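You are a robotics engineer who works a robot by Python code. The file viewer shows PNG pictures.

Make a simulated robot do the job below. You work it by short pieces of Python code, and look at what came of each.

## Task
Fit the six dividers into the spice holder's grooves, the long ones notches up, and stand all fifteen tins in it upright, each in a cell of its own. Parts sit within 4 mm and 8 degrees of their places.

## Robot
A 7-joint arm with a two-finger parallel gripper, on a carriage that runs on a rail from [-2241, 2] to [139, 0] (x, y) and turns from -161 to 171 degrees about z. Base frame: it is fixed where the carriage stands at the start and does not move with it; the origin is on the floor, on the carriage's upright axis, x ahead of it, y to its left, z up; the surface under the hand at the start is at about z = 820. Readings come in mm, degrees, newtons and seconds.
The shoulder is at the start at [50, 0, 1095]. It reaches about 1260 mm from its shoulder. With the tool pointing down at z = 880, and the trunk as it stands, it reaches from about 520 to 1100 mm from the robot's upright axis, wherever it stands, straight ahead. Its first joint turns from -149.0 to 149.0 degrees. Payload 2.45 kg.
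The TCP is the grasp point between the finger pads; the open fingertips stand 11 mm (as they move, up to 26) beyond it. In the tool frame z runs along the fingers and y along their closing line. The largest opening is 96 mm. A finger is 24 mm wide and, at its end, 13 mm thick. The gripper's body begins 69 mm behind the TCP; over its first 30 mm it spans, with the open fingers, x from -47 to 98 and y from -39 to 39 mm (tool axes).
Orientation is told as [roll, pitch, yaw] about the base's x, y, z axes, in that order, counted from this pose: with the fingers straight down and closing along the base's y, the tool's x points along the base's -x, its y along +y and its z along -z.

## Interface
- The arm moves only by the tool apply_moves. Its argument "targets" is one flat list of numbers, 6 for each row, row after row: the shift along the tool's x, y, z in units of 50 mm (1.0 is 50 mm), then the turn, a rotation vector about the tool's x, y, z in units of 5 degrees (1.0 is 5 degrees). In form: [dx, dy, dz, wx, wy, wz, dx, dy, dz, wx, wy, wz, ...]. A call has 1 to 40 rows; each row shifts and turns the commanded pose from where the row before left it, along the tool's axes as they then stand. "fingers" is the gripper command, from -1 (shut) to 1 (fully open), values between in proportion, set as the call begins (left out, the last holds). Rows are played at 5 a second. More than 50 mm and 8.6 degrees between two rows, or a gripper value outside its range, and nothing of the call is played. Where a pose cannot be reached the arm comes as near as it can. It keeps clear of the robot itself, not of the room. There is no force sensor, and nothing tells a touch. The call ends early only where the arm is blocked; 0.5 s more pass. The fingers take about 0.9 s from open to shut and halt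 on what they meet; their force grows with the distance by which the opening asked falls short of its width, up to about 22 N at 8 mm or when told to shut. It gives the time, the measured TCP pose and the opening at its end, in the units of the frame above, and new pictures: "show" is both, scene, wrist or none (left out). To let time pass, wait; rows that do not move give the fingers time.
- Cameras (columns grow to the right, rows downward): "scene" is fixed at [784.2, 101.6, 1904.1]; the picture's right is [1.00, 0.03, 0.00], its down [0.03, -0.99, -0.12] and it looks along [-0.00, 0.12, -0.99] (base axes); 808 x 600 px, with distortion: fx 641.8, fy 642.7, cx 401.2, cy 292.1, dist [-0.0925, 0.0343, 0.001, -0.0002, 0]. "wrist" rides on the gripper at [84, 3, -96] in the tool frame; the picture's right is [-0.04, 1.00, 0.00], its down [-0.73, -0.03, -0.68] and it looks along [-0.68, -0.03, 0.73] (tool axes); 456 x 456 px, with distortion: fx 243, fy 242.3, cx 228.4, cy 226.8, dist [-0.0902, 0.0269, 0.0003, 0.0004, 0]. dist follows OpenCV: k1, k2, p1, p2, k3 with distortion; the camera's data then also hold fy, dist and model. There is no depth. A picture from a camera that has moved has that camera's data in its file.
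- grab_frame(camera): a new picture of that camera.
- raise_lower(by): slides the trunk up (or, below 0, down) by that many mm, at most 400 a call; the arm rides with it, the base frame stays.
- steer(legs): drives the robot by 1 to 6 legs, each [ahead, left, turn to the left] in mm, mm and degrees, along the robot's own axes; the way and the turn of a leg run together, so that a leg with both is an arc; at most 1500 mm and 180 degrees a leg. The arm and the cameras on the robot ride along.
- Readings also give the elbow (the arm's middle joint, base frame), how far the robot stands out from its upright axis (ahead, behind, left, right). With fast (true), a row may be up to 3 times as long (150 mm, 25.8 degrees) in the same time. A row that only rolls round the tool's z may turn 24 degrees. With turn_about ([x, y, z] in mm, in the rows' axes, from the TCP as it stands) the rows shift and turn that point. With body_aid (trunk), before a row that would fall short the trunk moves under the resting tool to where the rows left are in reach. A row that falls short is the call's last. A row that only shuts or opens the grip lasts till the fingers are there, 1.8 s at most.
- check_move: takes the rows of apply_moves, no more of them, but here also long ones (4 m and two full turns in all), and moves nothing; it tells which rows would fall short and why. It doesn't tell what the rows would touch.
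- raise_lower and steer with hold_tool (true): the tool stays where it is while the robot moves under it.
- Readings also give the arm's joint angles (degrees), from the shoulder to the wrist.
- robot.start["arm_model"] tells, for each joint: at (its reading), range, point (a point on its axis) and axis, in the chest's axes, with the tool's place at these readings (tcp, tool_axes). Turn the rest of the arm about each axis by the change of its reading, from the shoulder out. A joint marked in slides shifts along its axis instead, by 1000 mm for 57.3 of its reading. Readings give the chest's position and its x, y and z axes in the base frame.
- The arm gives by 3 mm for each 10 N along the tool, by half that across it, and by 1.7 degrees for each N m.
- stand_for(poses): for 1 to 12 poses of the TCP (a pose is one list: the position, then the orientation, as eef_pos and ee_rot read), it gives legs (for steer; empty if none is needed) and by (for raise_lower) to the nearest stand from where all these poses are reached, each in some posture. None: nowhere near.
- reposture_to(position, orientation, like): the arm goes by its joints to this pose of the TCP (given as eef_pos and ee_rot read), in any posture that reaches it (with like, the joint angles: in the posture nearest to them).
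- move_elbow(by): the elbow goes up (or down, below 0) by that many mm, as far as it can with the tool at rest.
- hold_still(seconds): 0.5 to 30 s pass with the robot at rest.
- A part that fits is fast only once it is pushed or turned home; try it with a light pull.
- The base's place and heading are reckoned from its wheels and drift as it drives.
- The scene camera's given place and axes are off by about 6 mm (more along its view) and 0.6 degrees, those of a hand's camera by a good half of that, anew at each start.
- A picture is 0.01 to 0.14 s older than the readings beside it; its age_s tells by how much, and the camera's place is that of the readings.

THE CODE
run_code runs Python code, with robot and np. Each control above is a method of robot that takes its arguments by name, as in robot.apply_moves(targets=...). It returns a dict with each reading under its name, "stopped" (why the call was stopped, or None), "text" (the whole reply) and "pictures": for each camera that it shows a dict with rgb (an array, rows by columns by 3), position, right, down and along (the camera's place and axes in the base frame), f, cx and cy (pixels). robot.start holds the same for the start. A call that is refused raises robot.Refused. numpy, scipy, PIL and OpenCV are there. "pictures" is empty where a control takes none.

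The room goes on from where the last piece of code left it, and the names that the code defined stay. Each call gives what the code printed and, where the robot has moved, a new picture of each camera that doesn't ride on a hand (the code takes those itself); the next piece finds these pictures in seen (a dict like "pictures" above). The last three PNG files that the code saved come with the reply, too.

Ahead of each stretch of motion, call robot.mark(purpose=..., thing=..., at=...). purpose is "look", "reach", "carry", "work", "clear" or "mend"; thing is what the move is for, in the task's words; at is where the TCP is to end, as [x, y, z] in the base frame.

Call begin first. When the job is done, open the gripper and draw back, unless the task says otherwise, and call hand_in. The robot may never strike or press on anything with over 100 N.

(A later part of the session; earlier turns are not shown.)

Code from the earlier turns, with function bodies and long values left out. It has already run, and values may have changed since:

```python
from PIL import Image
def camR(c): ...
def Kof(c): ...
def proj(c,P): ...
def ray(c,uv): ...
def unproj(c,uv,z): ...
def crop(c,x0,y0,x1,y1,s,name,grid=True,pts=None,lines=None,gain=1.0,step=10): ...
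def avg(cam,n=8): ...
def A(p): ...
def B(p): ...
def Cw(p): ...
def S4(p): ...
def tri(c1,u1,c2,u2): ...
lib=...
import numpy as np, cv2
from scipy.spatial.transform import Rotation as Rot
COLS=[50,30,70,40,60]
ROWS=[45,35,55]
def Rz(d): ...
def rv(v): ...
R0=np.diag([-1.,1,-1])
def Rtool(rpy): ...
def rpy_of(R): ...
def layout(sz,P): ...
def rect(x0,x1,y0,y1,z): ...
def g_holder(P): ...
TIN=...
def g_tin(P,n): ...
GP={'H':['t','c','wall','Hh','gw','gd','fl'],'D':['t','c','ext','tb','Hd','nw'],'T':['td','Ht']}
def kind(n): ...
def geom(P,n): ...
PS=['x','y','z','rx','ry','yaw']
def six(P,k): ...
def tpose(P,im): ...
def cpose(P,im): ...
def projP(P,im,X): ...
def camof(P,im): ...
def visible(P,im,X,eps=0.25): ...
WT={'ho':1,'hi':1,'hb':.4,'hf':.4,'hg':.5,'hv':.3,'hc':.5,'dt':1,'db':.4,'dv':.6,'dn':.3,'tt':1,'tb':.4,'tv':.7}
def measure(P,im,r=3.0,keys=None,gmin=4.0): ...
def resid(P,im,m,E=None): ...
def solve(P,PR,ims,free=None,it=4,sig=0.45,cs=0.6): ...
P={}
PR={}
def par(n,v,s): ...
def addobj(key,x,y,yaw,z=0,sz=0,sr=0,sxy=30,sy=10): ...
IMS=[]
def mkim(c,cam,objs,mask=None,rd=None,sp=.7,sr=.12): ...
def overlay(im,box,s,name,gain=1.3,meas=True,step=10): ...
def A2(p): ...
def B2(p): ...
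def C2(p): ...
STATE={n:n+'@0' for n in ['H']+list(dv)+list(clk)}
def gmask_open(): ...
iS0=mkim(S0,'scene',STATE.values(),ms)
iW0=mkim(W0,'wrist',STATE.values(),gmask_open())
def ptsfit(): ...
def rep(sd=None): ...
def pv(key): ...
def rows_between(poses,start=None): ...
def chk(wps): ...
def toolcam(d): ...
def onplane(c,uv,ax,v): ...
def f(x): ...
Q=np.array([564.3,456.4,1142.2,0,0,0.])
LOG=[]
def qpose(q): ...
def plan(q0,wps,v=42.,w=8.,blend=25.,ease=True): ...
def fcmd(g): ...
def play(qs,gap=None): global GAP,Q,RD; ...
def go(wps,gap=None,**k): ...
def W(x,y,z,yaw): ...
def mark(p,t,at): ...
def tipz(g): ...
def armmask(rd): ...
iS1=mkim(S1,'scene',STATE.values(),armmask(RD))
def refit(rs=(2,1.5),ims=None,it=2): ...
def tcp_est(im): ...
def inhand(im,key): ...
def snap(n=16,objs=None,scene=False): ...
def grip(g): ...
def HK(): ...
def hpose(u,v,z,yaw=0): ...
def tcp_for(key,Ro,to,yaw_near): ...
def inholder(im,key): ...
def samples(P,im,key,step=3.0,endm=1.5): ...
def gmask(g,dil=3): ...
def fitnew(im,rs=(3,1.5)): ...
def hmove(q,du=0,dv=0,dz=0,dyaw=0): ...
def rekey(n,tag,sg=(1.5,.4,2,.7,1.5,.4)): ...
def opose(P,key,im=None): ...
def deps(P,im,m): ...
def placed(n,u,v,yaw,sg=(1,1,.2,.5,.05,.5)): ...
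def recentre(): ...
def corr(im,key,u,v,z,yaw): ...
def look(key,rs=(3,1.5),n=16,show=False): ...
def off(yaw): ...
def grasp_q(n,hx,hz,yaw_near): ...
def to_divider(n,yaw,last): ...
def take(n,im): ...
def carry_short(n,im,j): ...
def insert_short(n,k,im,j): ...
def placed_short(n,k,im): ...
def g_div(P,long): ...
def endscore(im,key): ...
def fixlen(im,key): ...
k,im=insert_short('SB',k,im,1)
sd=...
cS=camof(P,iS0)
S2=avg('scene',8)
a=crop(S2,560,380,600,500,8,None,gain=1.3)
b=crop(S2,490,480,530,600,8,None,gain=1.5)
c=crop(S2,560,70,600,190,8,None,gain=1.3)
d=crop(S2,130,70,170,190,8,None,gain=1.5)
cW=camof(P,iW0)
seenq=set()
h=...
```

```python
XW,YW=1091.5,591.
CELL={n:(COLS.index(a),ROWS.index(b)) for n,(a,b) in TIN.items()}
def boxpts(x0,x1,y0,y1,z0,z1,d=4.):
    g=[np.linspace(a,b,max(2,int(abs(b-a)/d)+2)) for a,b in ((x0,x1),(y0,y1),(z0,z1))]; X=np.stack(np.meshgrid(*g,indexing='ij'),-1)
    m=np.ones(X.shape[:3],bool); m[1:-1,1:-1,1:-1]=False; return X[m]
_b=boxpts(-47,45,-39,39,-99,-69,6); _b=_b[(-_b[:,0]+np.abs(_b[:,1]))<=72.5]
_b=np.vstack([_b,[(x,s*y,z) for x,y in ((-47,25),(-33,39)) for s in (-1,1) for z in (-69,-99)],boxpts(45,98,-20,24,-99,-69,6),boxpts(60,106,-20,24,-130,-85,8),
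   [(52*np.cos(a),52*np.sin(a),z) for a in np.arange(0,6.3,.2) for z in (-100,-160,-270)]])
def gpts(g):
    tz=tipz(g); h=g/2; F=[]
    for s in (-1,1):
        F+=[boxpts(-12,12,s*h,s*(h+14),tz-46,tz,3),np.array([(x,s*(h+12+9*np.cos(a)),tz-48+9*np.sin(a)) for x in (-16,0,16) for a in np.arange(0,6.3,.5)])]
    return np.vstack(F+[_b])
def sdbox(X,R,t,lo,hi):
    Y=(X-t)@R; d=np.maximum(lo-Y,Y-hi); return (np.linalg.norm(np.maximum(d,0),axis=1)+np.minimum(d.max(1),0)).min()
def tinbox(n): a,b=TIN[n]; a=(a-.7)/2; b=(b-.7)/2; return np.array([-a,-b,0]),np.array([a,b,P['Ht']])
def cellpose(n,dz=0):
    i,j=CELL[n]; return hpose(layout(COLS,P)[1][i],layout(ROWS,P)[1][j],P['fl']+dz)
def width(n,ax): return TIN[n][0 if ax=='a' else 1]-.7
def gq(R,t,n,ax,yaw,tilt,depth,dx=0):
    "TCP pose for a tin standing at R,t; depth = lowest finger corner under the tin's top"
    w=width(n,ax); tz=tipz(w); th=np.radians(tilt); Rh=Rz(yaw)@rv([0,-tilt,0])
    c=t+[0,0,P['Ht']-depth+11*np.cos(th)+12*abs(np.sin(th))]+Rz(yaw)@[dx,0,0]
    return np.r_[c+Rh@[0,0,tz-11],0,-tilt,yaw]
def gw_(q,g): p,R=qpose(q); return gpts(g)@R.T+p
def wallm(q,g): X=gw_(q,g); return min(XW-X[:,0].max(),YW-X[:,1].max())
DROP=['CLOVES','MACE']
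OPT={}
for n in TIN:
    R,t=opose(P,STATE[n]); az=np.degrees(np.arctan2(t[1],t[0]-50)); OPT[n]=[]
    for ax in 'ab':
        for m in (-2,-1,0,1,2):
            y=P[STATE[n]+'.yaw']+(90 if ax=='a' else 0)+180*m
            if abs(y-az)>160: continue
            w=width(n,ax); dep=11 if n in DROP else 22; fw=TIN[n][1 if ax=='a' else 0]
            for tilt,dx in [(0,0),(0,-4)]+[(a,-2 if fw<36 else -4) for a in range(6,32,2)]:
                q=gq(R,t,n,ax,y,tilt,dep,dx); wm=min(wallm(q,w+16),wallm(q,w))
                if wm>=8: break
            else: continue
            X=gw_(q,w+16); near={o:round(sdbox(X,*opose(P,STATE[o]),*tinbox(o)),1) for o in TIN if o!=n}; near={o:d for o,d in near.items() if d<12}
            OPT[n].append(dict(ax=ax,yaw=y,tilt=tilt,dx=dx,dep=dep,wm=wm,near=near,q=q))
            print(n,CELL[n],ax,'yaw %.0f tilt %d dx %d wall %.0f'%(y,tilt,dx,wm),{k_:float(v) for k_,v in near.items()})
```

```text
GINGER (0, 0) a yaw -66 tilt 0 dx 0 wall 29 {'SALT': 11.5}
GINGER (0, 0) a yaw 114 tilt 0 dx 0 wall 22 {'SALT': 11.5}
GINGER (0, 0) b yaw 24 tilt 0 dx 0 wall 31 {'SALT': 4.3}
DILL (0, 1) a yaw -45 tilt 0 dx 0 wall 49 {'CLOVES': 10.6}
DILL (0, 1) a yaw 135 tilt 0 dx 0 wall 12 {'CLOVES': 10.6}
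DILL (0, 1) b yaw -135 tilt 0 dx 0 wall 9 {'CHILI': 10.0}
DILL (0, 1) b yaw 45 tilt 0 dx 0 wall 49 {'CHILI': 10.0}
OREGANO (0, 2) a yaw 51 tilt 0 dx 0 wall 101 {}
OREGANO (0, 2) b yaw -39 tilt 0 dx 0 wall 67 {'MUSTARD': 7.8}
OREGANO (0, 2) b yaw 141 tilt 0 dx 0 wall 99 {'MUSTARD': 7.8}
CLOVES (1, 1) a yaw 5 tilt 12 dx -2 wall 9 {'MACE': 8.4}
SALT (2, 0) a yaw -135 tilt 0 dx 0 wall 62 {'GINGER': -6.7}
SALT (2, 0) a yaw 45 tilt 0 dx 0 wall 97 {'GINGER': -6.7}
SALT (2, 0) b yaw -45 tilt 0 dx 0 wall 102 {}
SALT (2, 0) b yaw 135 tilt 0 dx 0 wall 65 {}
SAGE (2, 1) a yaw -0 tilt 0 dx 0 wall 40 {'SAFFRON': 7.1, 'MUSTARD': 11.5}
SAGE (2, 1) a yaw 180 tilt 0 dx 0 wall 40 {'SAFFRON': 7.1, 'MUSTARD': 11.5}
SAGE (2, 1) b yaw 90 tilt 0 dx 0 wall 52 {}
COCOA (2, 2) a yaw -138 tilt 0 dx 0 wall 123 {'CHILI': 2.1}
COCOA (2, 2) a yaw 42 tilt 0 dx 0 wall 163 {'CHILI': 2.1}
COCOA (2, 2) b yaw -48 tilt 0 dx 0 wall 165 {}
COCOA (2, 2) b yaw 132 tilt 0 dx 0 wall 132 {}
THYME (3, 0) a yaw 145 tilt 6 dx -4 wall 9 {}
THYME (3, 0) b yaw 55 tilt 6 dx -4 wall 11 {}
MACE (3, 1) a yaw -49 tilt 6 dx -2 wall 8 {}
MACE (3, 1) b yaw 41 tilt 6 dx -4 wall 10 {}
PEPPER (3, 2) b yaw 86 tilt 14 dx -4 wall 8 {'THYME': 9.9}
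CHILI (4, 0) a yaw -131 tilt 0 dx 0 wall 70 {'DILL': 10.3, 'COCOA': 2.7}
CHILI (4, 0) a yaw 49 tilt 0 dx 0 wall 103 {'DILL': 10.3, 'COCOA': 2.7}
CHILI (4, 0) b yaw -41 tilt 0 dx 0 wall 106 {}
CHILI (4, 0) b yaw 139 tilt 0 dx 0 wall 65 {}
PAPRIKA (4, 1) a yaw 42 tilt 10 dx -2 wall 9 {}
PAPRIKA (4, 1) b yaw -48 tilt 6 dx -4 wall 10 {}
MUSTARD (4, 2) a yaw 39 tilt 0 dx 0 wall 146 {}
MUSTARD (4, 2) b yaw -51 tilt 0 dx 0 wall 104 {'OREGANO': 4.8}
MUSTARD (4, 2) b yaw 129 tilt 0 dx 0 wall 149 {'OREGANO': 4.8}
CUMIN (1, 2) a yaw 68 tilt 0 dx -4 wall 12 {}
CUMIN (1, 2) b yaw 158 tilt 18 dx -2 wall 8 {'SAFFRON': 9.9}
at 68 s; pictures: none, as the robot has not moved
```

```python
n='SAFFRON'; R,t=opose(P,STATE[n]); y=P[STATE[n]+'.yaw']+180; w=width(n,'b')
for tilt in range(18,34,2):
    q=gq(R,t,n,'b',y,tilt,22,-3); X=gw_(q,w+14); print(tilt,round(wallm(q,w+14),1),round(YW-(_b@qpose(q)[1].T+q[:3])[:,1].max(),1),{o:round(float(sdbox(X,*opose(P,STATE[o]),*tinbox(o))),1) for o in ('SAGE','PEPPER','CUMIN')})
q=gq(R,t,n,'b',y,24,22,-3); X=gw_(q,w+16); near={o:round(sdbox(X,*opose(P,STATE[o]),*tinbox(o)),1) for o in TIN if o!=n}
OPT[n]=[dict(ax='b',yaw=y,tilt=24,dx=-3,dep=22,wm=wallm(q,w+16),near={o:d for o,d in near.items() if d<12},q=q)]
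names=list(TIN); bit={n:1<<i for i,n in enumerate(names)}; ACT={n:[] for n in names}
for n in names:
    for o in OPT[n]:
        for py in ((45,-135) if o['ax']=='a' else (-45,135)):
            dz=o['dep']+2 if n in DROP else 0; R,t=cellpose(n,dz); qp=gq(R,t,n,o['ax'],py,o['tilt'],o['dep'],o['dx']); w=width(n,o['ax']); X=np.vstack([gw_(qp,w),gw_(qp,w+12)])
            blk=sum(bit[m] for m in names if m!=n and sdbox(X,*cellpose(m),*tinbox(m))<(1.5 if n in DROP else 4))
            need=sum(bit[m] for m,d in o['near'].items() if d<6.5)
            tc=max(np.linalg.norm(qp[:2]-o['q'][:2])/190,abs(py-o['yaw'])/40)+o['tilt']*.03+(0.7 if py==-135 or o['yaw']<-120 else 0)
            ACT[n].append(dict(o,py=py,qp=qp,blk=blk,need=need,tc=tc,n=n))
def tmove(a,b): return max(np.linalg.norm(a[:2]-b[:2])/190,abs(a[5]-b[5])/40)
front={(0,None):(0.,[],Q.copy())}
for step in range(15):
    nf={}
    for (m,_),(c,seq,q) in front.items():
        for n in names:
            if m&bit[n]: continue
            for j,a in enumerate(ACT[n]):
                if a['blk']&m or (a['need']&~m): continue
                c2=c+tmove(q,a['q'])+a['tc']; key=(m|bit[n],(n,a['py']))
                if key not in nf or nf[key][0]>c2: nf[key]=(c2,seq+[a],a['qp'])
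    front=nf
best=min(front.values(),key=lambda x:x[0]); SEQ=best[1]; print(best[0])
done=set()
for a in SEQ:
    print(a['n'],CELL[a['n']],a['ax'],'pick %.0f place %d tilt %d dx %d wall %.0f'%(a['yaw'],a['py'],a['tilt'],a['dx'],a['wm']),{k_:float(v) for k_,v in a['near'].items() if k_ not in done}); done.add(a['n'])
```

```text
18 5.9 5.9 {'SAGE': 29.0, 'PEPPER': 16.1, 'CUMIN': 2.6}
20 7.9 9.1 {'SAGE': 28.2, 'PEPPER': 16.0, 'CUMIN': 2.6}
22 7.8 12.3 {'SAGE': 27.1, 'PEPPER': 15.9, 'CUMIN': 2.6}
24 7.6 15.6 {'SAGE': 26.1, 'PEPPER': 15.8, 'CUMIN': 2.7}
26 7.5 18.8 {'SAGE': 25.1, 'PEPPER': 15.8, 'CUMIN': 2.6}
28 7.5 22.1 {'SAGE': 23.5, 'PEPPER': 15.6, 'CUMIN': 2.6}
30 7.4 25.4 {'SAGE': 20.5, 'PEPPER': 15.5, 'CUMIN': 2.6}
32 7.3 28.7 {'SAGE': 17.2, 'PEPPER': 15.4, 'CUMIN': 2.6}
47.010899193727795
PEPPER (3, 2) b pick 86 place 135 tilt 14 dx -4 wall 8 {'THYME': 9.9}
GINGER (0, 0) a pick 114 place 45 tilt 0 dx 0 wall 22 {'SALT': 11.5}
CUMIN (1, 2) a pick 68 place 45 tilt 0 dx -4 wall 12 {}
THYME (3, 0) b pick 55 place 135 tilt 6 dx -4 wall 11 {}
COCOA (2, 2) b pick 132 place 135 tilt 0 dx 0 wall 132 {}
OREGANO (0, 2) b pick 141 place 135 tilt 0 dx 0 wall 99 {'MUSTARD': 7.8}
SAFFRON (1, 0) b pick 99 place 135 tilt 24 dx -3 wall 8 {}
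MUSTARD (4, 2) b pick 129 place 135 tilt 0 dx 0 wall 149 {}
SALT (2, 0) b pick 135 place 135 tilt 0 dx 0 wall 65 {}
CHILI (4, 0) b pick 139 place 135 tilt 0 dx 0 wall 65 {}
DILL (0, 1) a pick 135 place 45 tilt 0 dx 0 wall 12 {'CLOVES': 10.6}
SAGE (2, 1) a pick -0 place 45 tilt 0 dx 0 wall 40 {}
PAPRIKA (4, 1) a pick 42 place 45 tilt 10 dx -2 wall 9 {}
MACE (3, 1) b pick 41 place -45 tilt 6 dx -4 wall 10 {}
CLOVES (1, 1) a pick 5 place 45 tilt 12 dx -2 wall 9 {}
at 68 s; pictures: none, as the robot has not moved
```

```python
h=inholder(im,k); placed('SB',h[0],h[1],90,(.5,1.0,2,.5,1,.2))
for n_ in ['t','c','wall','Hh','gw','gd','fl','ext','tb','Hd','nw','td','Ht','z0','ch','f.scene','f.wrist']+['sc.%d'%i for i in range(6)]+['wc.%d'%i for i in range(6)]+['H@0.'+s for s in PS]: PR[n_]=(P[n_],0)
for n_ in ('L1','L2','SA','SC','SD'):
    for s in PS:
        kk=n_+'@in.'+s; PR[kk]=(P[kk],min(PR[kk][1],.4))
def active(): return [iS0,iS1,iW0]+IMS[-7:]
def fitnew(im,rs=(3,1.5)):
    for r in rs:
        measure(P,im,r); sd=solve(P,PR,active(),it=2,cs=max(.6,r/3))
    return sd
PL={a['n']:dict(a) for a in SEQ}
for n_,tl in dict(PEPPER=16,CLOVES=14,PAPRIKA=12,MACE=8,THYME=8,SAFFRON=22).items(): PL[n_]['tilt']=tl
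for n_ in DROP: PL[n_]['dep']=12
ORDER=['GINGER','CUMIN','THYME','PEPPER','COCOA','OREGANO','SAFFRON','MUSTARD','SALT','CHILI','DILL','SAGE','PAPRIKA','MACE','CLOVES']
def pathcheck(qs,g,held=None,ignore=()):
    qs=np.vstack([Q,qs]); best={}
    G=np.vstack([gpts(x) for x in np.atleast_1d(g)])
    obs=[(n,)+opose(P,STATE[n])+tinbox(n) for n in TIN if n!=held and n not in ignore]
    Rh,th=opose(P,HK()); obs.append(('holder',Rh,th,np.array([-154,-88.5,0]),np.array([154,88.5,P['Hh']])))
    if held:
        lo,hi=tinbox(held); v=pv(STATE[held]); T=boxpts(lo[0],hi[0],lo[1],hi[1],0,hi[2],5)@(Rz(v[5])@rv([v[3],v[4],0])).T+v[:3]; G=np.vstack([G,T@R0])
    for i in range(len(qs)-1):
        for f in (.25,.5,.75,1):
            q=qs[i]+(qs[i+1]-qs[i])*f; p,R=qpose(q+off_c(q[5])); X=G@R.T+p
            best['wall']=min(best.get('wall',99),XW-X[:,0].max(),YW-X[:,1].max()); X=X[X[:,2]<915]
            if len(X):
                for n,Ro,to,lo,hi in obs:
                    if np.linalg.norm(to[:2]-p[:2])<(330 if n=='holder' else 200): best[n]=min(best.get(n,99),sdbox(X,Ro,to,lo,hi))
    return {n:round(float(d),1) for n,d in best.items() if d<15 or n=='wall'}
_offx=None
def off_update():
    global _offx
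    A_=[];b=[]
    for im in IMS:
        if 'Q' in im and not im.get('contact'):
            e=tcp_est(im)-im['Q']; A_.append(np.c_[np.eye(2),Rz(im['Q'][5])[:2,:2]]); b.append(e[:2])
    w=np.repeat(0.93**np.arange(len(A_))[::-1],2); A_=np.vstack(A_); _offx=np.linalg.solve(A_.T@(A_*w[:,None])+np.eye(4)*.3,A_.T@(w*np.hstack(b)))
def off_c(yaw): return np.r_[_offx[:2]+Rz(yaw)[:2,:2]@_offx[2:],0,0,0,0]
off_update(); print(_offx)
ZTOP=P['z0']+P['fl']+P['Ht']
def pickq(n):
    a=PL[n]; R,t=opose(P,STATE[n]); y=P[STATE[n]+'.yaw']+(90 if a['ax']=='a' else 0); y=(y-a['yaw']+90)%180-90+a['yaw']
    return gq(R,t,n,a['ax'],y,a['tilt'],a['dep'],a['dx'])-off_c(y)
def plan_reach(n,zup=None):
    g=pickq(n); up=Q.copy(); up[2]=max(ZTOP+43,Q[2]+20); ov=g.copy(); ov[2]=ZTOP+43
    return g,plan(Q,[up,ov,g],v=40,blend=[14,14])
g,qs=plan_reach('GINGER'); print(g,len(qs),pathcheck(qs[2:],[24,66]))
```

```text
[-0.52  0.66  0.33  0.69]
[1008.65   99.97  890.38    0.      0.    114.37] 14 {'wall': 22.2, 'holder': -7.2, 'SALT': 11.3, 'GINGER': -12.7}
at 68 s; pictures: none, as the robot has not moved
```

```python
def at_tin(n):
    im=snap(10); fitnew(im,(4,2.5,1.5)); h=inhand(im,STATE[n]); print(n,'in hand',h,'err',tcp_est(im)-Q)
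    overlay(im,(0,0,456,340),2.0,'c.png',gain=1.0,step=20); return im
mark('clear','short divider',Q+[0,0,40,0,0,0])
up=Q.copy(); up[2]=903
play(np.vstack([Q,plan(Q,[up],v=25)]),24)
g,qs=plan_reach('GINGER'); gap=width('GINGER','a')+16; print(pathcheck(qs,[gap]))
mark('reach','ginger tin',g); play(qs,gap)
im=at_tin('GINGER'); print(RD['stands out'])
```

```text
t=69.7 rows=4 Q [726.29 293.37 903.     0.     0.    44.9 ] err [-0.39 -0.07 -1.   -0.1   0.1  -0.1 ] gap 24.0 
{'wall': 22.2, 'GINGER': 8.0, 'SALT': 11.4}
t=72.8 rows=13 Q [1008.65   99.97  890.38    0.      0.    114.37] err [-1.95  3.33  1.52 -0.1  -0.2  -0.07] gap 65.1 
GINGER in hand [ -3.22  -0.44 -72.59  -0.29  -0.08 -90.01] err [-2.85  2.91  0.34  0.08 -0.29 -0.11]
[1058.0, 2451.0, 323.0, 219.0]
at 73 s; pictures: scene, c.png
```

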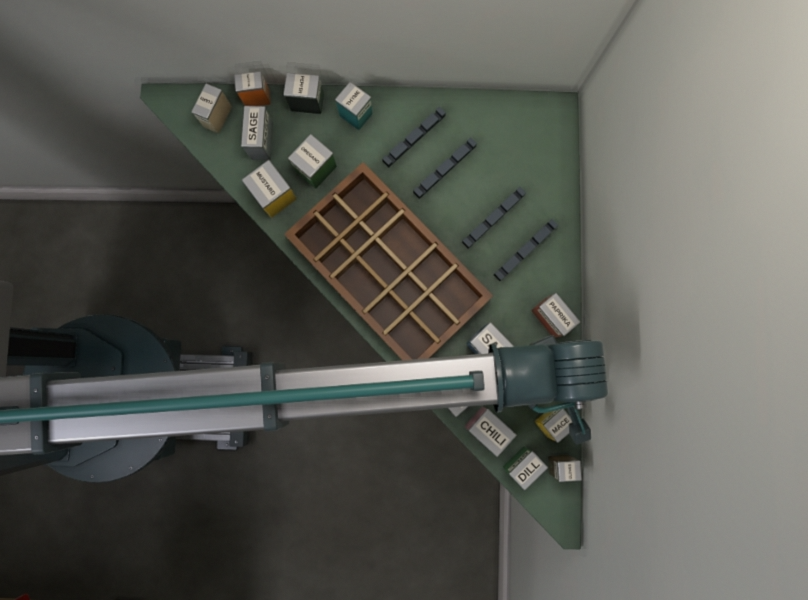

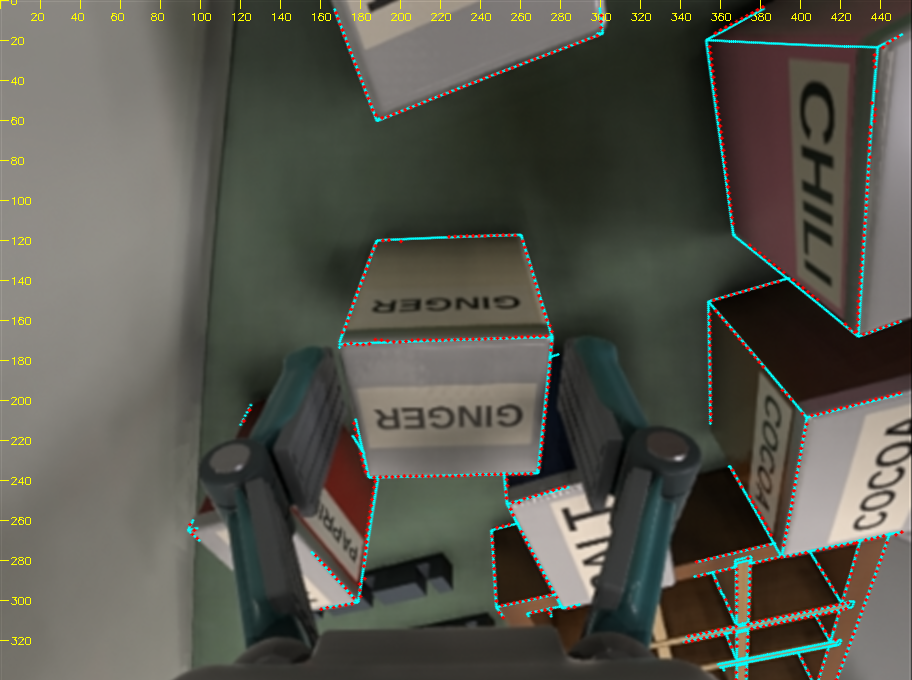

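```python
def cellc(n):
    "centre and size of the free space, from the dividers as they stand (at the rim)"
    i,j=CELL[n]; L=layout(COLS,P)[0]; Wd=layout(ROWS,P)[0]; t=P['t']/2; vc=layout(ROWS,P)[1][j]; uc=layout(COLS,P)[1][i]
    us=[];vs=[]
    for d in ('SA','SB','SC','SD'):
        v=pv(d+'@in'); R=Rz(v[5])@rv([v[3],v[4],0]); us.append((v[:3]+R@[vc,0,35])[0])
    for d in ('L1','L2'):
        v=pv(d+'@in'); R=Rz(v[5])@rv([v[3],v[4],0]); vs.append((v[:3]+R@[uc,0,35])[1])
    ue=[-L/2-t]+us+[L/2+t]; ve=[-Wd/2-t]+vs+[Wd/2+t]
    return np.array([(ue[i]+ue[i+1])/2,(ve[j]+ve[j+1])/2]),np.array([ue[i+1]-ue[i]-2*t,ve[j+1]-ve[j]-2*t])
def take_tin(n,im):
    h=inhand(im,STATE[n]); key=n+'@hand'; Rl=Rot.from_euler('xyz',h[3:],degrees=True).as_matrix()
    yaw=round(np.degrees(np.arctan2(Rl[1,0],Rl[0,0]))/90)*90; e=Rot.from_matrix(Rz(yaw).T@Rl).as_rotvec(degrees=True)
    for s,v,sg in zip(PS,[h[0],0,h[2],e[0],e[1],yaw],[1,1.2,1,1,1,1]): par(key+'.'+s,v,sg)
    STATE[n]=key; return key
def tin_state(im,key):
    n=key.split('@')[0]; h=inholder(im,key); c,s=cellc(n); dy=(h[5]+90)%180-90
    R,t=opose(P,key,im); Rh,th=opose(P,HK()); ax=Rh.T@R[:,2]
    print('%s off centre du %.2f dv %.2f yaw %.2f lean(u,v) %.2f %.2f z %.1f'%(n,h[0]-c[0],h[1]-c[1],dy,np.degrees(ax[0]),np.degrees(ax[1]),h[2]),'cell',s,'in hand',pv(key),'err',tcp_est(im)-Q)
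    return h,c,dy,np.degrees(ax[:2])
def look_tin(key,rs=(3,1.5)):
    im=snap(12); fitnew(im,rs); st=tin_state(im,key); overlay(im,(0,0,456,340),2.8,'a.png',gain=1.1,step=20); return im,st
def carry_tin(n,im,zb=None):
    a=PL[n]; nm=n.lower()+' tin'; mark('reach',nm,Q); r=grip(0); w=width(n,a['ax']); assert w-4.5<r['finger_gap']<w+2, 'grip width'
    k=take_tin(n,im); c,_=cellc(n); off_update()
    yo=(a['py']+45+pv(k)[5]); yo=round(yo/180)*180
    hov=tcp_for(k,*hpose(c[0],c[1],P['Hh']+4.5,yo),a['py']); assert abs(hov[5]-a['py'])<3,hov
    hov[3]=0; hov[4]=Q[4]; hov-=off_c(hov[5])
    mark('carry',nm,hov-[0,0,44,0,0,0])
    zc=hov[2]-(P['z0']+P['Hh']+4.5)+(zb or ZTOP+15)
    up=Q.copy(); up[2]=zc; ov=hov.copy(); ov[2]=zc; wps=[up,ov,hov]
    wm=wallm(Q+off_c(Q[5]),w)
    if wm<14:   # rise away from the wall
        X=gw_(Q,w); up[0 if XW-X[:,0].max()<YW-X[:,1].max() else 1]-=6
    qs=plan(Q,wps,v=38,blend=[14,12]); pc=pathcheck(qs,[w],held=n); print(pc)
    assert min(pc.values())>3.5,pc
    play(qs); return (k,)+look_tin(k,(5,3,1.5))
k,im,st=carry_tin('GINGER',im)
```

```text
t=74.0 rows=1 Q [1008.65   99.97  890.38    0.      0.    114.37] err [-2.05  3.53  1.52  0.   -0.1   0.03] gap 50.1 
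{'wall': 22.5, 'SALT': 11.1, 'holder': 4.4}
t=78.0 rows=17 Q [648.13 310.4  943.07   0.     0.    45.02] err [-0.83  1.   -0.87  0.1  -0.3  -0.02] gap 50.1 
GINGER off centre du -0.67 dv 0.48 yaw 0.41 lean(u,v) 0.23 -1.10 z 52.1 cell [51.52 46.75] in hand [ -2.55  -0.17 -72.26   0.82  -0.02 -89.54] err [-1.36  1.96 -0.58  0.24 -0.28 -0.05]
at 78 s; pictures: scene, a.png
```

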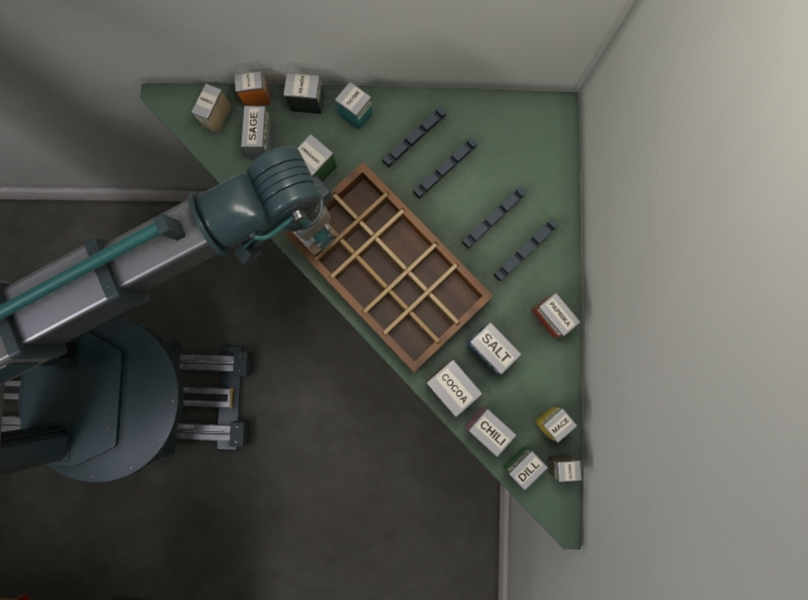

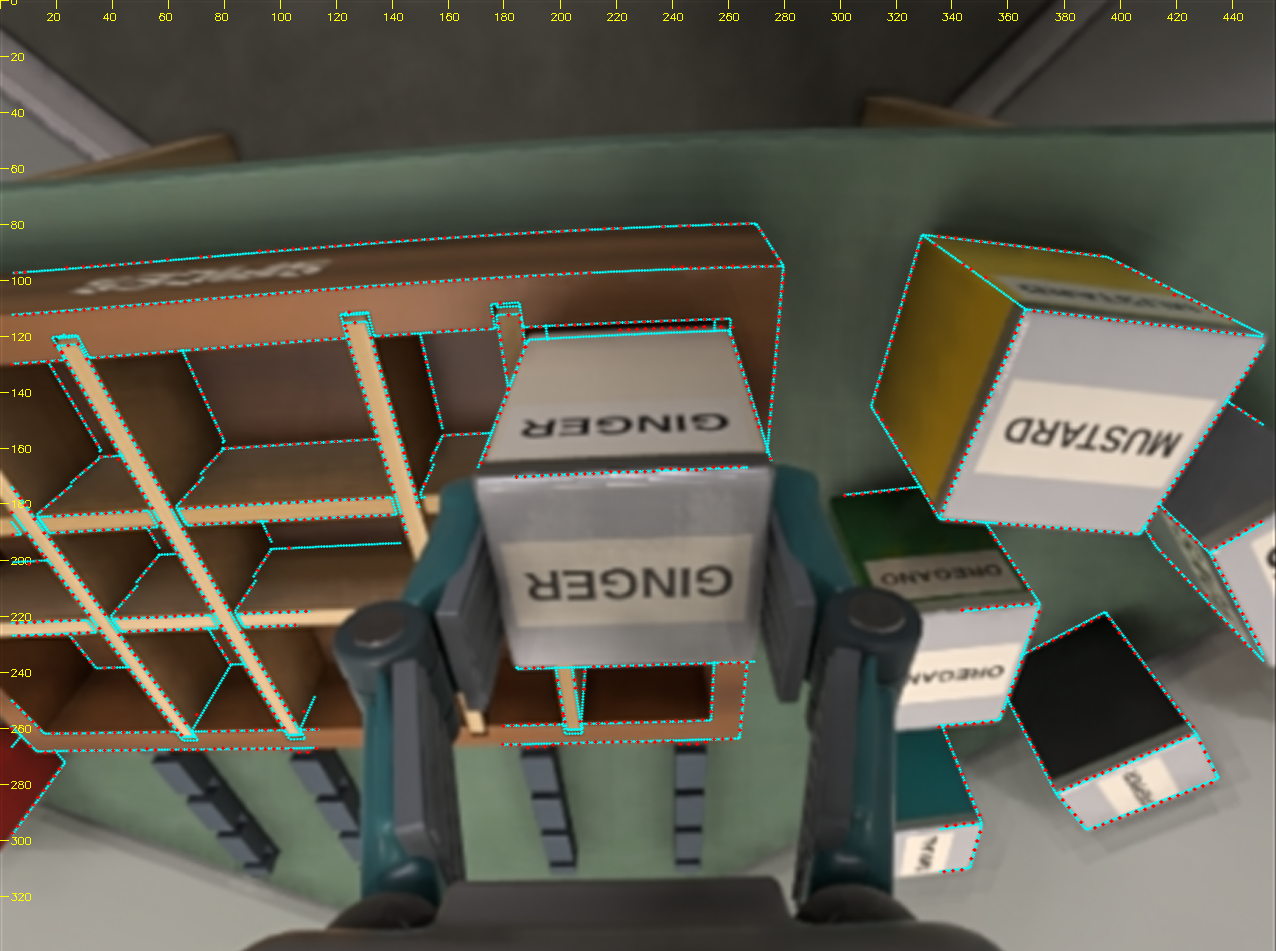

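```python
imG=IMS[-2]
a=crop(im['rgb'],160,100,290,185,9,None,gain=1.5); b=overlay(im,(160,100,290,185),9,None,gain=1.5)
Image.fromarray(np.vstack([a,b])).save('a.png')
a=crop(imG['rgb'],160,100,290,185,9,None,gain=2); b=overlay(imG,(160,100,290,185),9,None,gain=2)
Image.fromarray(np.vstack([a,b])).save('b.png')
print(inhand(imG,'GINGER@0'))
```

```text
[ -3.23  -0.42 -72.58  -0.29  -0.09 -89.94]
at 78 s; pictures: a.png, b.png
```

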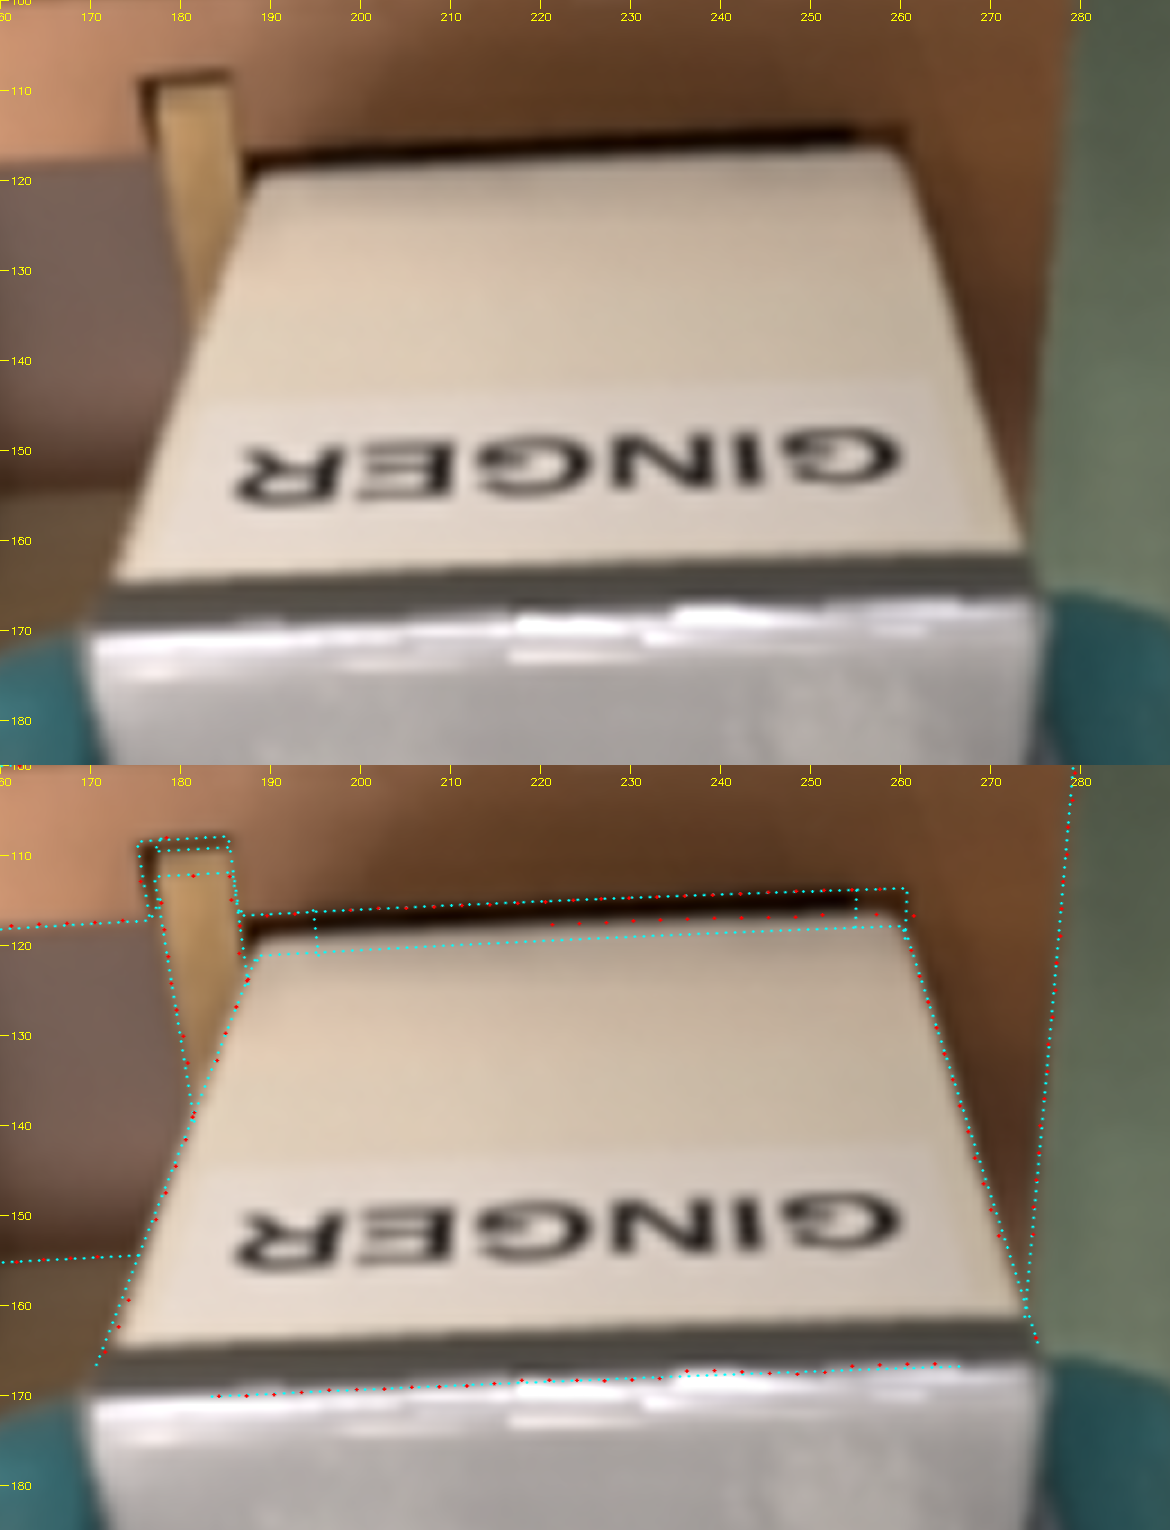

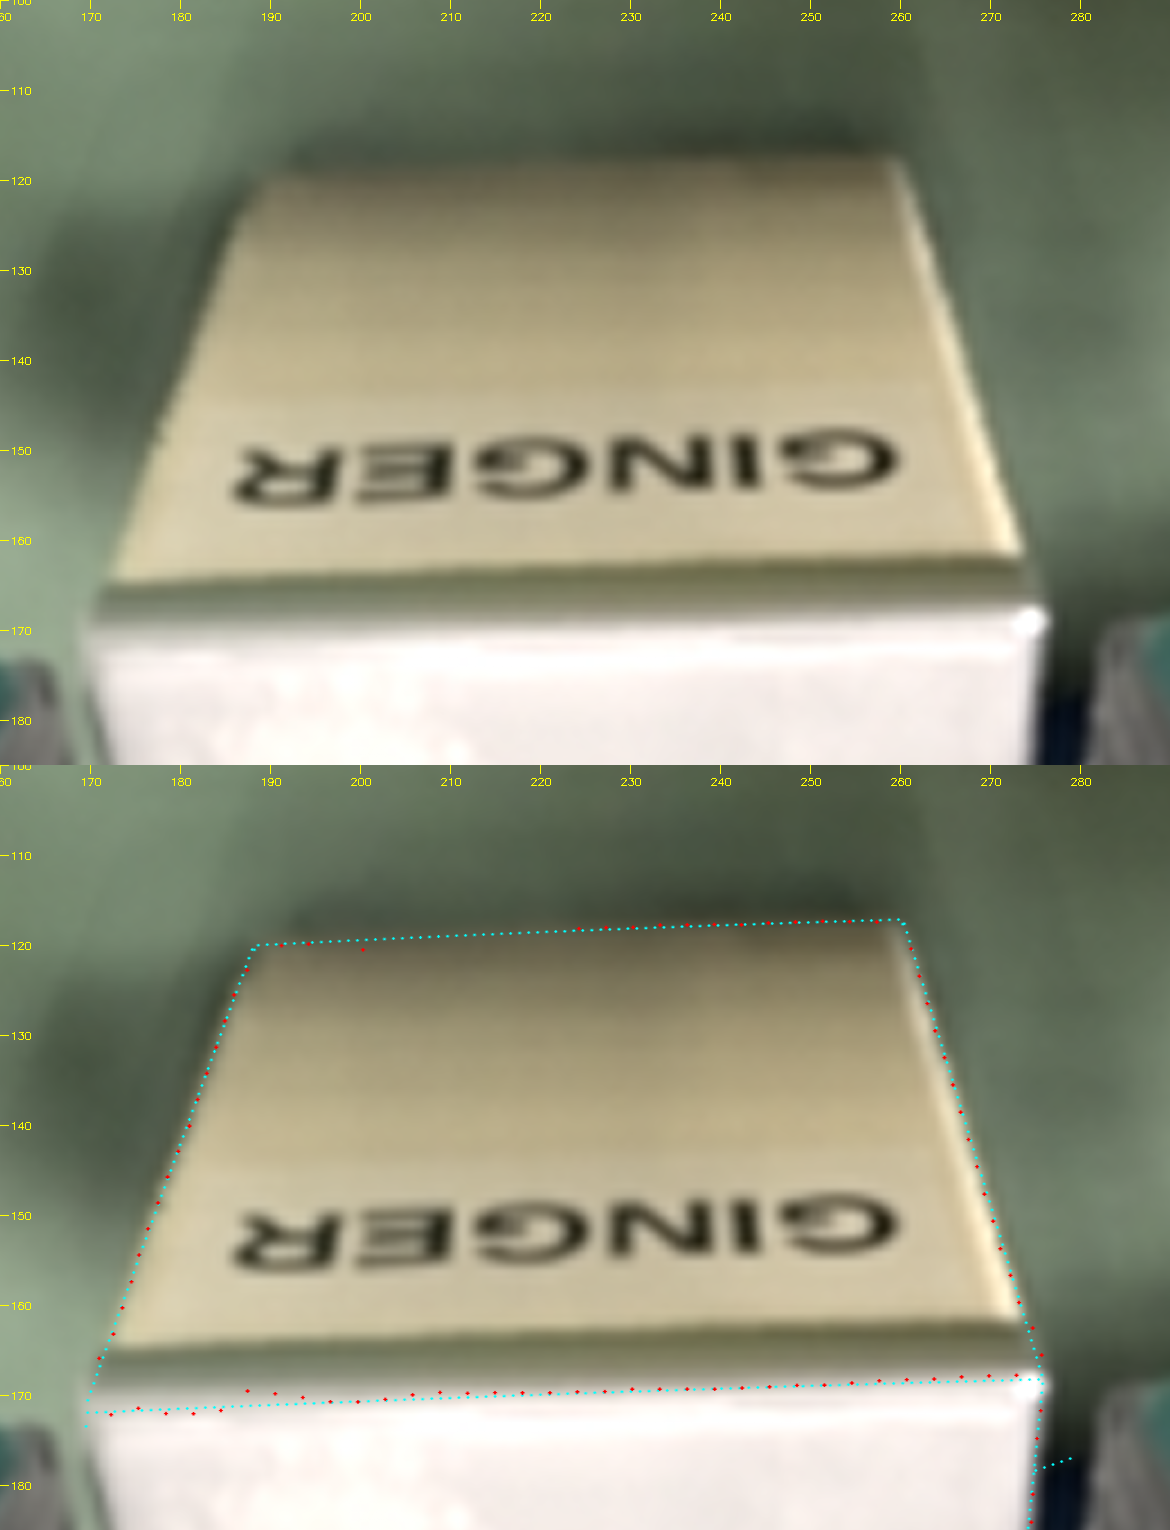

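```python
def g_tin(P,n):
    a,b=TIN[n]; a=(a+P['td'])/2; b=(b+P['td'])/2; H=P['Ht']; zl=H-P['lid']; r=1.6
    E=rect(-a,a,-b,b,H)+rect(-a,a,-b,b,0)+[((s*a,s2*b,0),(s*a,s2*b,H)) for s in (-1,1) for s2 in (-1,1)]
    E+=[((-a+r,-b,zl),(a-r,-b,zl)),((a,-b+r,zl),(a,b-r,zl)),((a-r,b,zl),(-a+r,b,zl)),((-a,b-r,zl),(-a,-b+r,zl))]
    return np.array(E,float),['tt']*4+['tb']*4+['tv']*4+['tl']*4,np.array([((-a,-b,0),(a,b,H))],float)
FN=np.array([(0,-1,0),(1,0,0),(0,1,0),(-1,0,0)],float); UZ=np.array([0,0,1.])
EN=np.array([(f,UZ) for f in FN]+[(f,-UZ) for f in FN]+[((s,0,0),(0,s2,0)) for s in (-1,1) for s2 in (-1,1)]+[(f,f) for f in FN],float)
par('lid',6,2); GP['T']=['td','Ht','lid']; WT['tl']=1.0; WT['tb']=.7; WT['tv']=1.0; RAD=1.5
_samples=samples
def samples(P,im,key,step=3.0,endm=1.5):
    n=key.split('@')[0]; s=_samples(P,im,key,step,endm+(1.5 if n in TIN and endm else 0))
    if s is None: return None
    s['dl']=np.zeros((len(s['ei']),3)); s['w0']=np.ones(len(s['ei']))
    if n in TIN:
        E=geom(P,n)[0]; R,t=opose(P,key,im); o=(cpose(P,im)[1]-t)@R; ei=s['ei']; D=E[ei,1]-E[ei,0]; X=E[ei,0]+D*s['s'][:,None]
        d=o-X; d/=np.linalg.norm(d,axis=1)[:,None]; n1,n2=EN[ei,0],EN[ei,1]; a=(d*n1).sum(1); b=(d*n2).sum(1); both=(a>0)&(b>0)
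        m=np.cross(D,d); m/=np.linalg.norm(m,axis=1)[:,None]; m*=np.sign((m*(n1+n2)).sum(1))[:,None]
        m[both]=((n1+n2)/np.sqrt(2))[both]; dl=RAD*(m-n1-n2); dl[ei>=12]=0; s['dl']=dl; s['uv']=projP(P,im,(X+dl)@R.T+t)
        if im['cam']=='wrist': s['w0'][both&(ei<12)]=.25
        s['w0'][(ei>=12)&(a<.15)]=0
        if '@0' in key and im['cam']=='wrist': s['w0'][(ei>=4)&(ei<8)]*=.5
    return s
src=lib[lib.index('def measure'):lib.index('def deps')]
src=src.replace("w=np.array([WT[t] for t in s['T']])*","w=s['w0']*np.array([WT[t] for t in s['T']])*").replace("T=s['T'][ok]))","T=s['T'][ok],dl=s['dl'][ok]))").replace("*m['s'][:,None])@R.T+t","*m['s'][:,None]+m.get('dl',0))@R.T+t")
exec(src)
for s,v in zip(PS,[-3.2,-.3,-72.5,0,0,-90]): P[k+'.'+s]=v
PR[k+'.rx']=(0.09,.5); PR[k+'.ry']=(-.1,.7)
P['td']=0; PR['td']=(0,.5); PR['Ht']=(70,.5)
TS=[x for x in IMS if x['cam']=='wrist'][2::3]; TS=[iS0,iS1,iW0]+[x for x in TS if x is not im and x is not imG]+[imG,im]
for r in (3,2,1.5):
    for x in TS: measure(P,x,r)
    sd=solve(P,PR,TS,it=2)
print([(n_,round(P[n_],2),round(sd[n_],2)) for n_ in ('td','Ht','lid')]); st=tin_state(im,k); print(inhand(imG,'GINGER@0'))
Image.fromarray(np.vstack([overlay(x,(140,100,310,250),5,None,gain=1.5) for x in (im,imG)])).save('a.png')
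```

```text
[('td', np.float64(-0.46), np.float64(0.04)), ('Ht', np.float64(71.21), np.float64(0.06)), ('lid', np.float64(7.11), np.float64(0.06))]
GINGER off centre du -0.57 dv -0.55 yaw -0.01 lean(u,v) 0.26 -0.03 z 52.1 cell [51.59 46.61] in hand [ -3.66  -0.25 -72.23  -0.27   0.03 -89.95] err [-1.35  1.91 -0.65  0.23 -0.3  -0.06]
[ -3.42  -0.46 -72.66  -0.33   0.01 -90.3 ]
at 78 s; pictures: a.png
```

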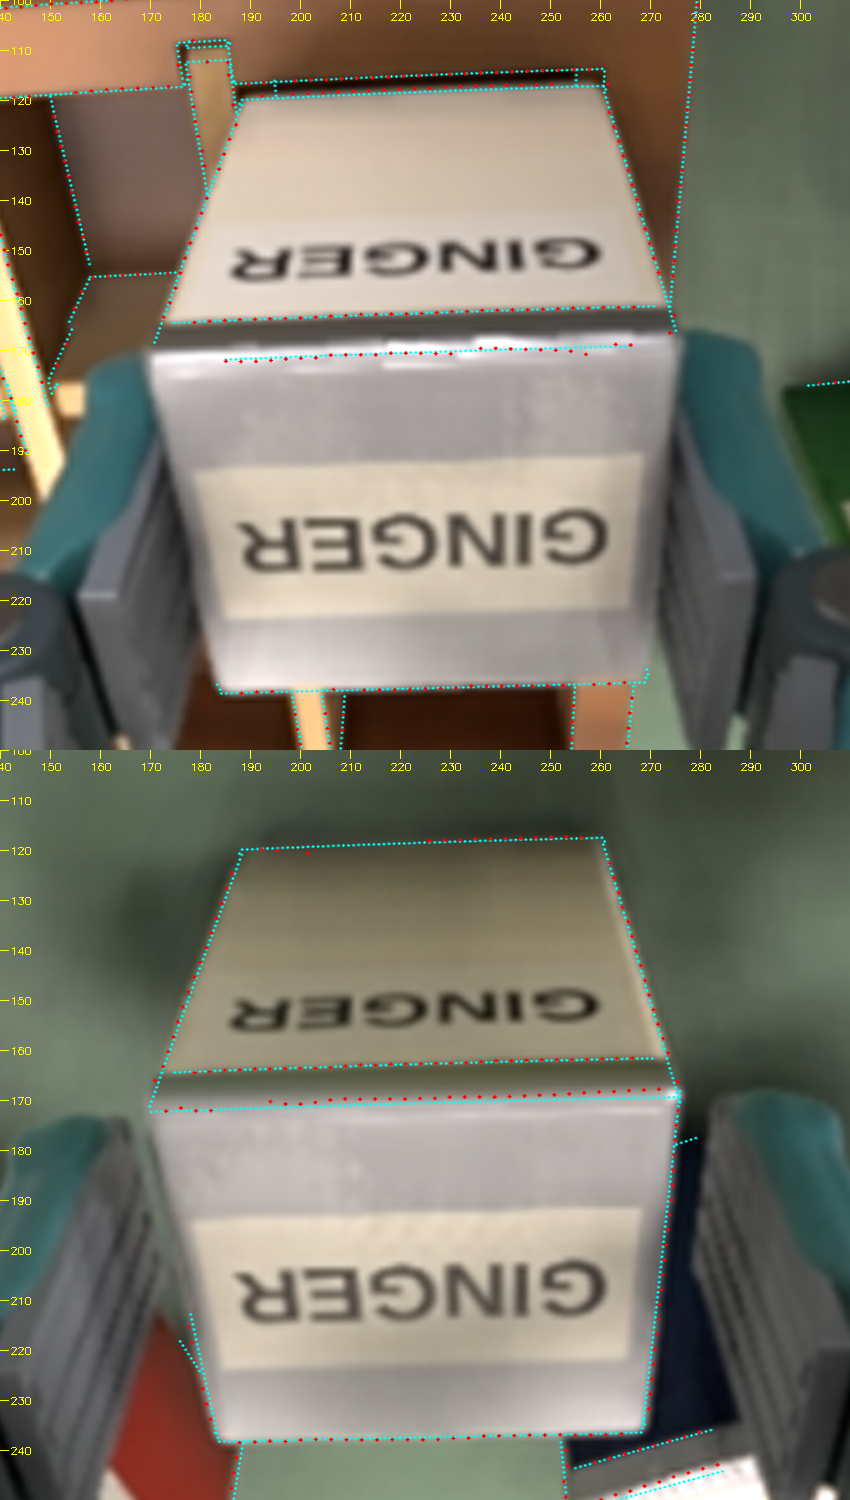

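```python
par('rt',1.5,1); par('rb',1.0,1); par('rv',1.5,1); GP['T']=['td','Ht','lid','rt','rb','rv']
def rads(P,ei): return np.array([P['rt']]*4+[P['rb']]*4+[P['rv']]*4+[0]*4)[ei][:,None]
def samples(P,im,key,step=3.0,endm=1.5):
    n=key.split('@')[0]; s=_samples(P,im,key,step,endm+(1.5 if n in TIN and endm else 0))
    if s is None: return None
    s['dl']=np.zeros((len(s['ei']),3)); s['w0']=np.ones(len(s['ei']))
    if n in TIN:
        E=geom(P,n)[0]; R,t=opose(P,key,im); o=(cpose(P,im)[1]-t)@R; ei=s['ei']; D=E[ei,1]-E[ei,0]; X=E[ei,0]+D*s['s'][:,None]
        d=o-X; d/=np.linalg.norm(d,axis=1)[:,None]; n1,n2=EN[ei,0],EN[ei,1]; a=(d*n1).sum(1); b=(d*n2).sum(1); both=(a>0)&(b>0)
        m=np.cross(D,d); m/=np.linalg.norm(m,axis=1)[:,None]; m*=np.sign((m*(n1+n2)).sum(1))[:,None]
        m[both]=((n1+n2)/np.sqrt(2))[both]; dl=(m-n1-n2); s['dl']=dl; s['uv']=projP(P,im,(X+dl*rads(P,ei))@R.T+t)
        if im['cam']=='wrist': s['w0'][both&(ei<12)]=.15
        s['w0'][(ei>=12)&(a<.15)]=0
        if '@0' in key and im['cam']=='wrist': s['w0'][(ei>=4)&(ei<8)]*=.5
    return s
def resid(P,im,m,E=None):
    n=m['key'].split('@')[0]
    if E is None: E=geom(P,n)[0]
    R,t=opose(P,m['key'],im); X=E[m['ei'],0]+(E[m['ei'],1]-E[m['ei'],0])*m['s'][:,None]
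    if n in TIN and 'dl' in m: X=X+m['dl']*rads(P,m['ei'])
    return ((projP(P,im,X@R.T+t)-m['q'])*m['n']).sum(1)
TS=[x for x in IMS if x['cam']=='wrist']
for r in (2,1.5):
    for x in TS+[iS0,iS1]: measure(P,x,r)
    sd=solve(P,PR,TS+[iS0,iS1],it=2)
print([(n_,round(float(P[n_]),2),round(float(sd[n_]),2)) for n_ in GP['T']]); st=tin_state(im,k); print(inhand(imG,'GINGER@0'))
Image.fromarray(np.vstack([overlay(x,(160,100,290,185),9,None,gain=1.5) for x in (im,imG)])).save('a.png')
print(im['rgb'][108:124,220:230].mean((1,2)))
```

```text
[('td', -0.21, 0.08), ('Ht', 70.84, 0.09), ('lid', 6.61, 0.08), ('rt', 0.95, 0.25), ('rb', 0.96, 0.23), ('rv', 2.26, 0.16)]
GINGER off centre du -0.56 dv -0.69 yaw -0.03 lean(u,v) 0.29 0.08 z 52.1 cell [51.55 46.66] in hand [ -3.79  -0.26 -72.21  -0.38   0.05 -89.97] err [-1.34  1.93 -0.65  0.24 -0.3  -0.07]
[ -3.38  -0.48 -72.65  -0.32   0.03 -90.21]
[ 41.67  41.54  41.09  39.75  39.87  40.22  38.06  22.88   8.03  30.12  73.91 101.88 107.04 109.12 111.54 114.56]
at 78 s; pictures: a.png
```

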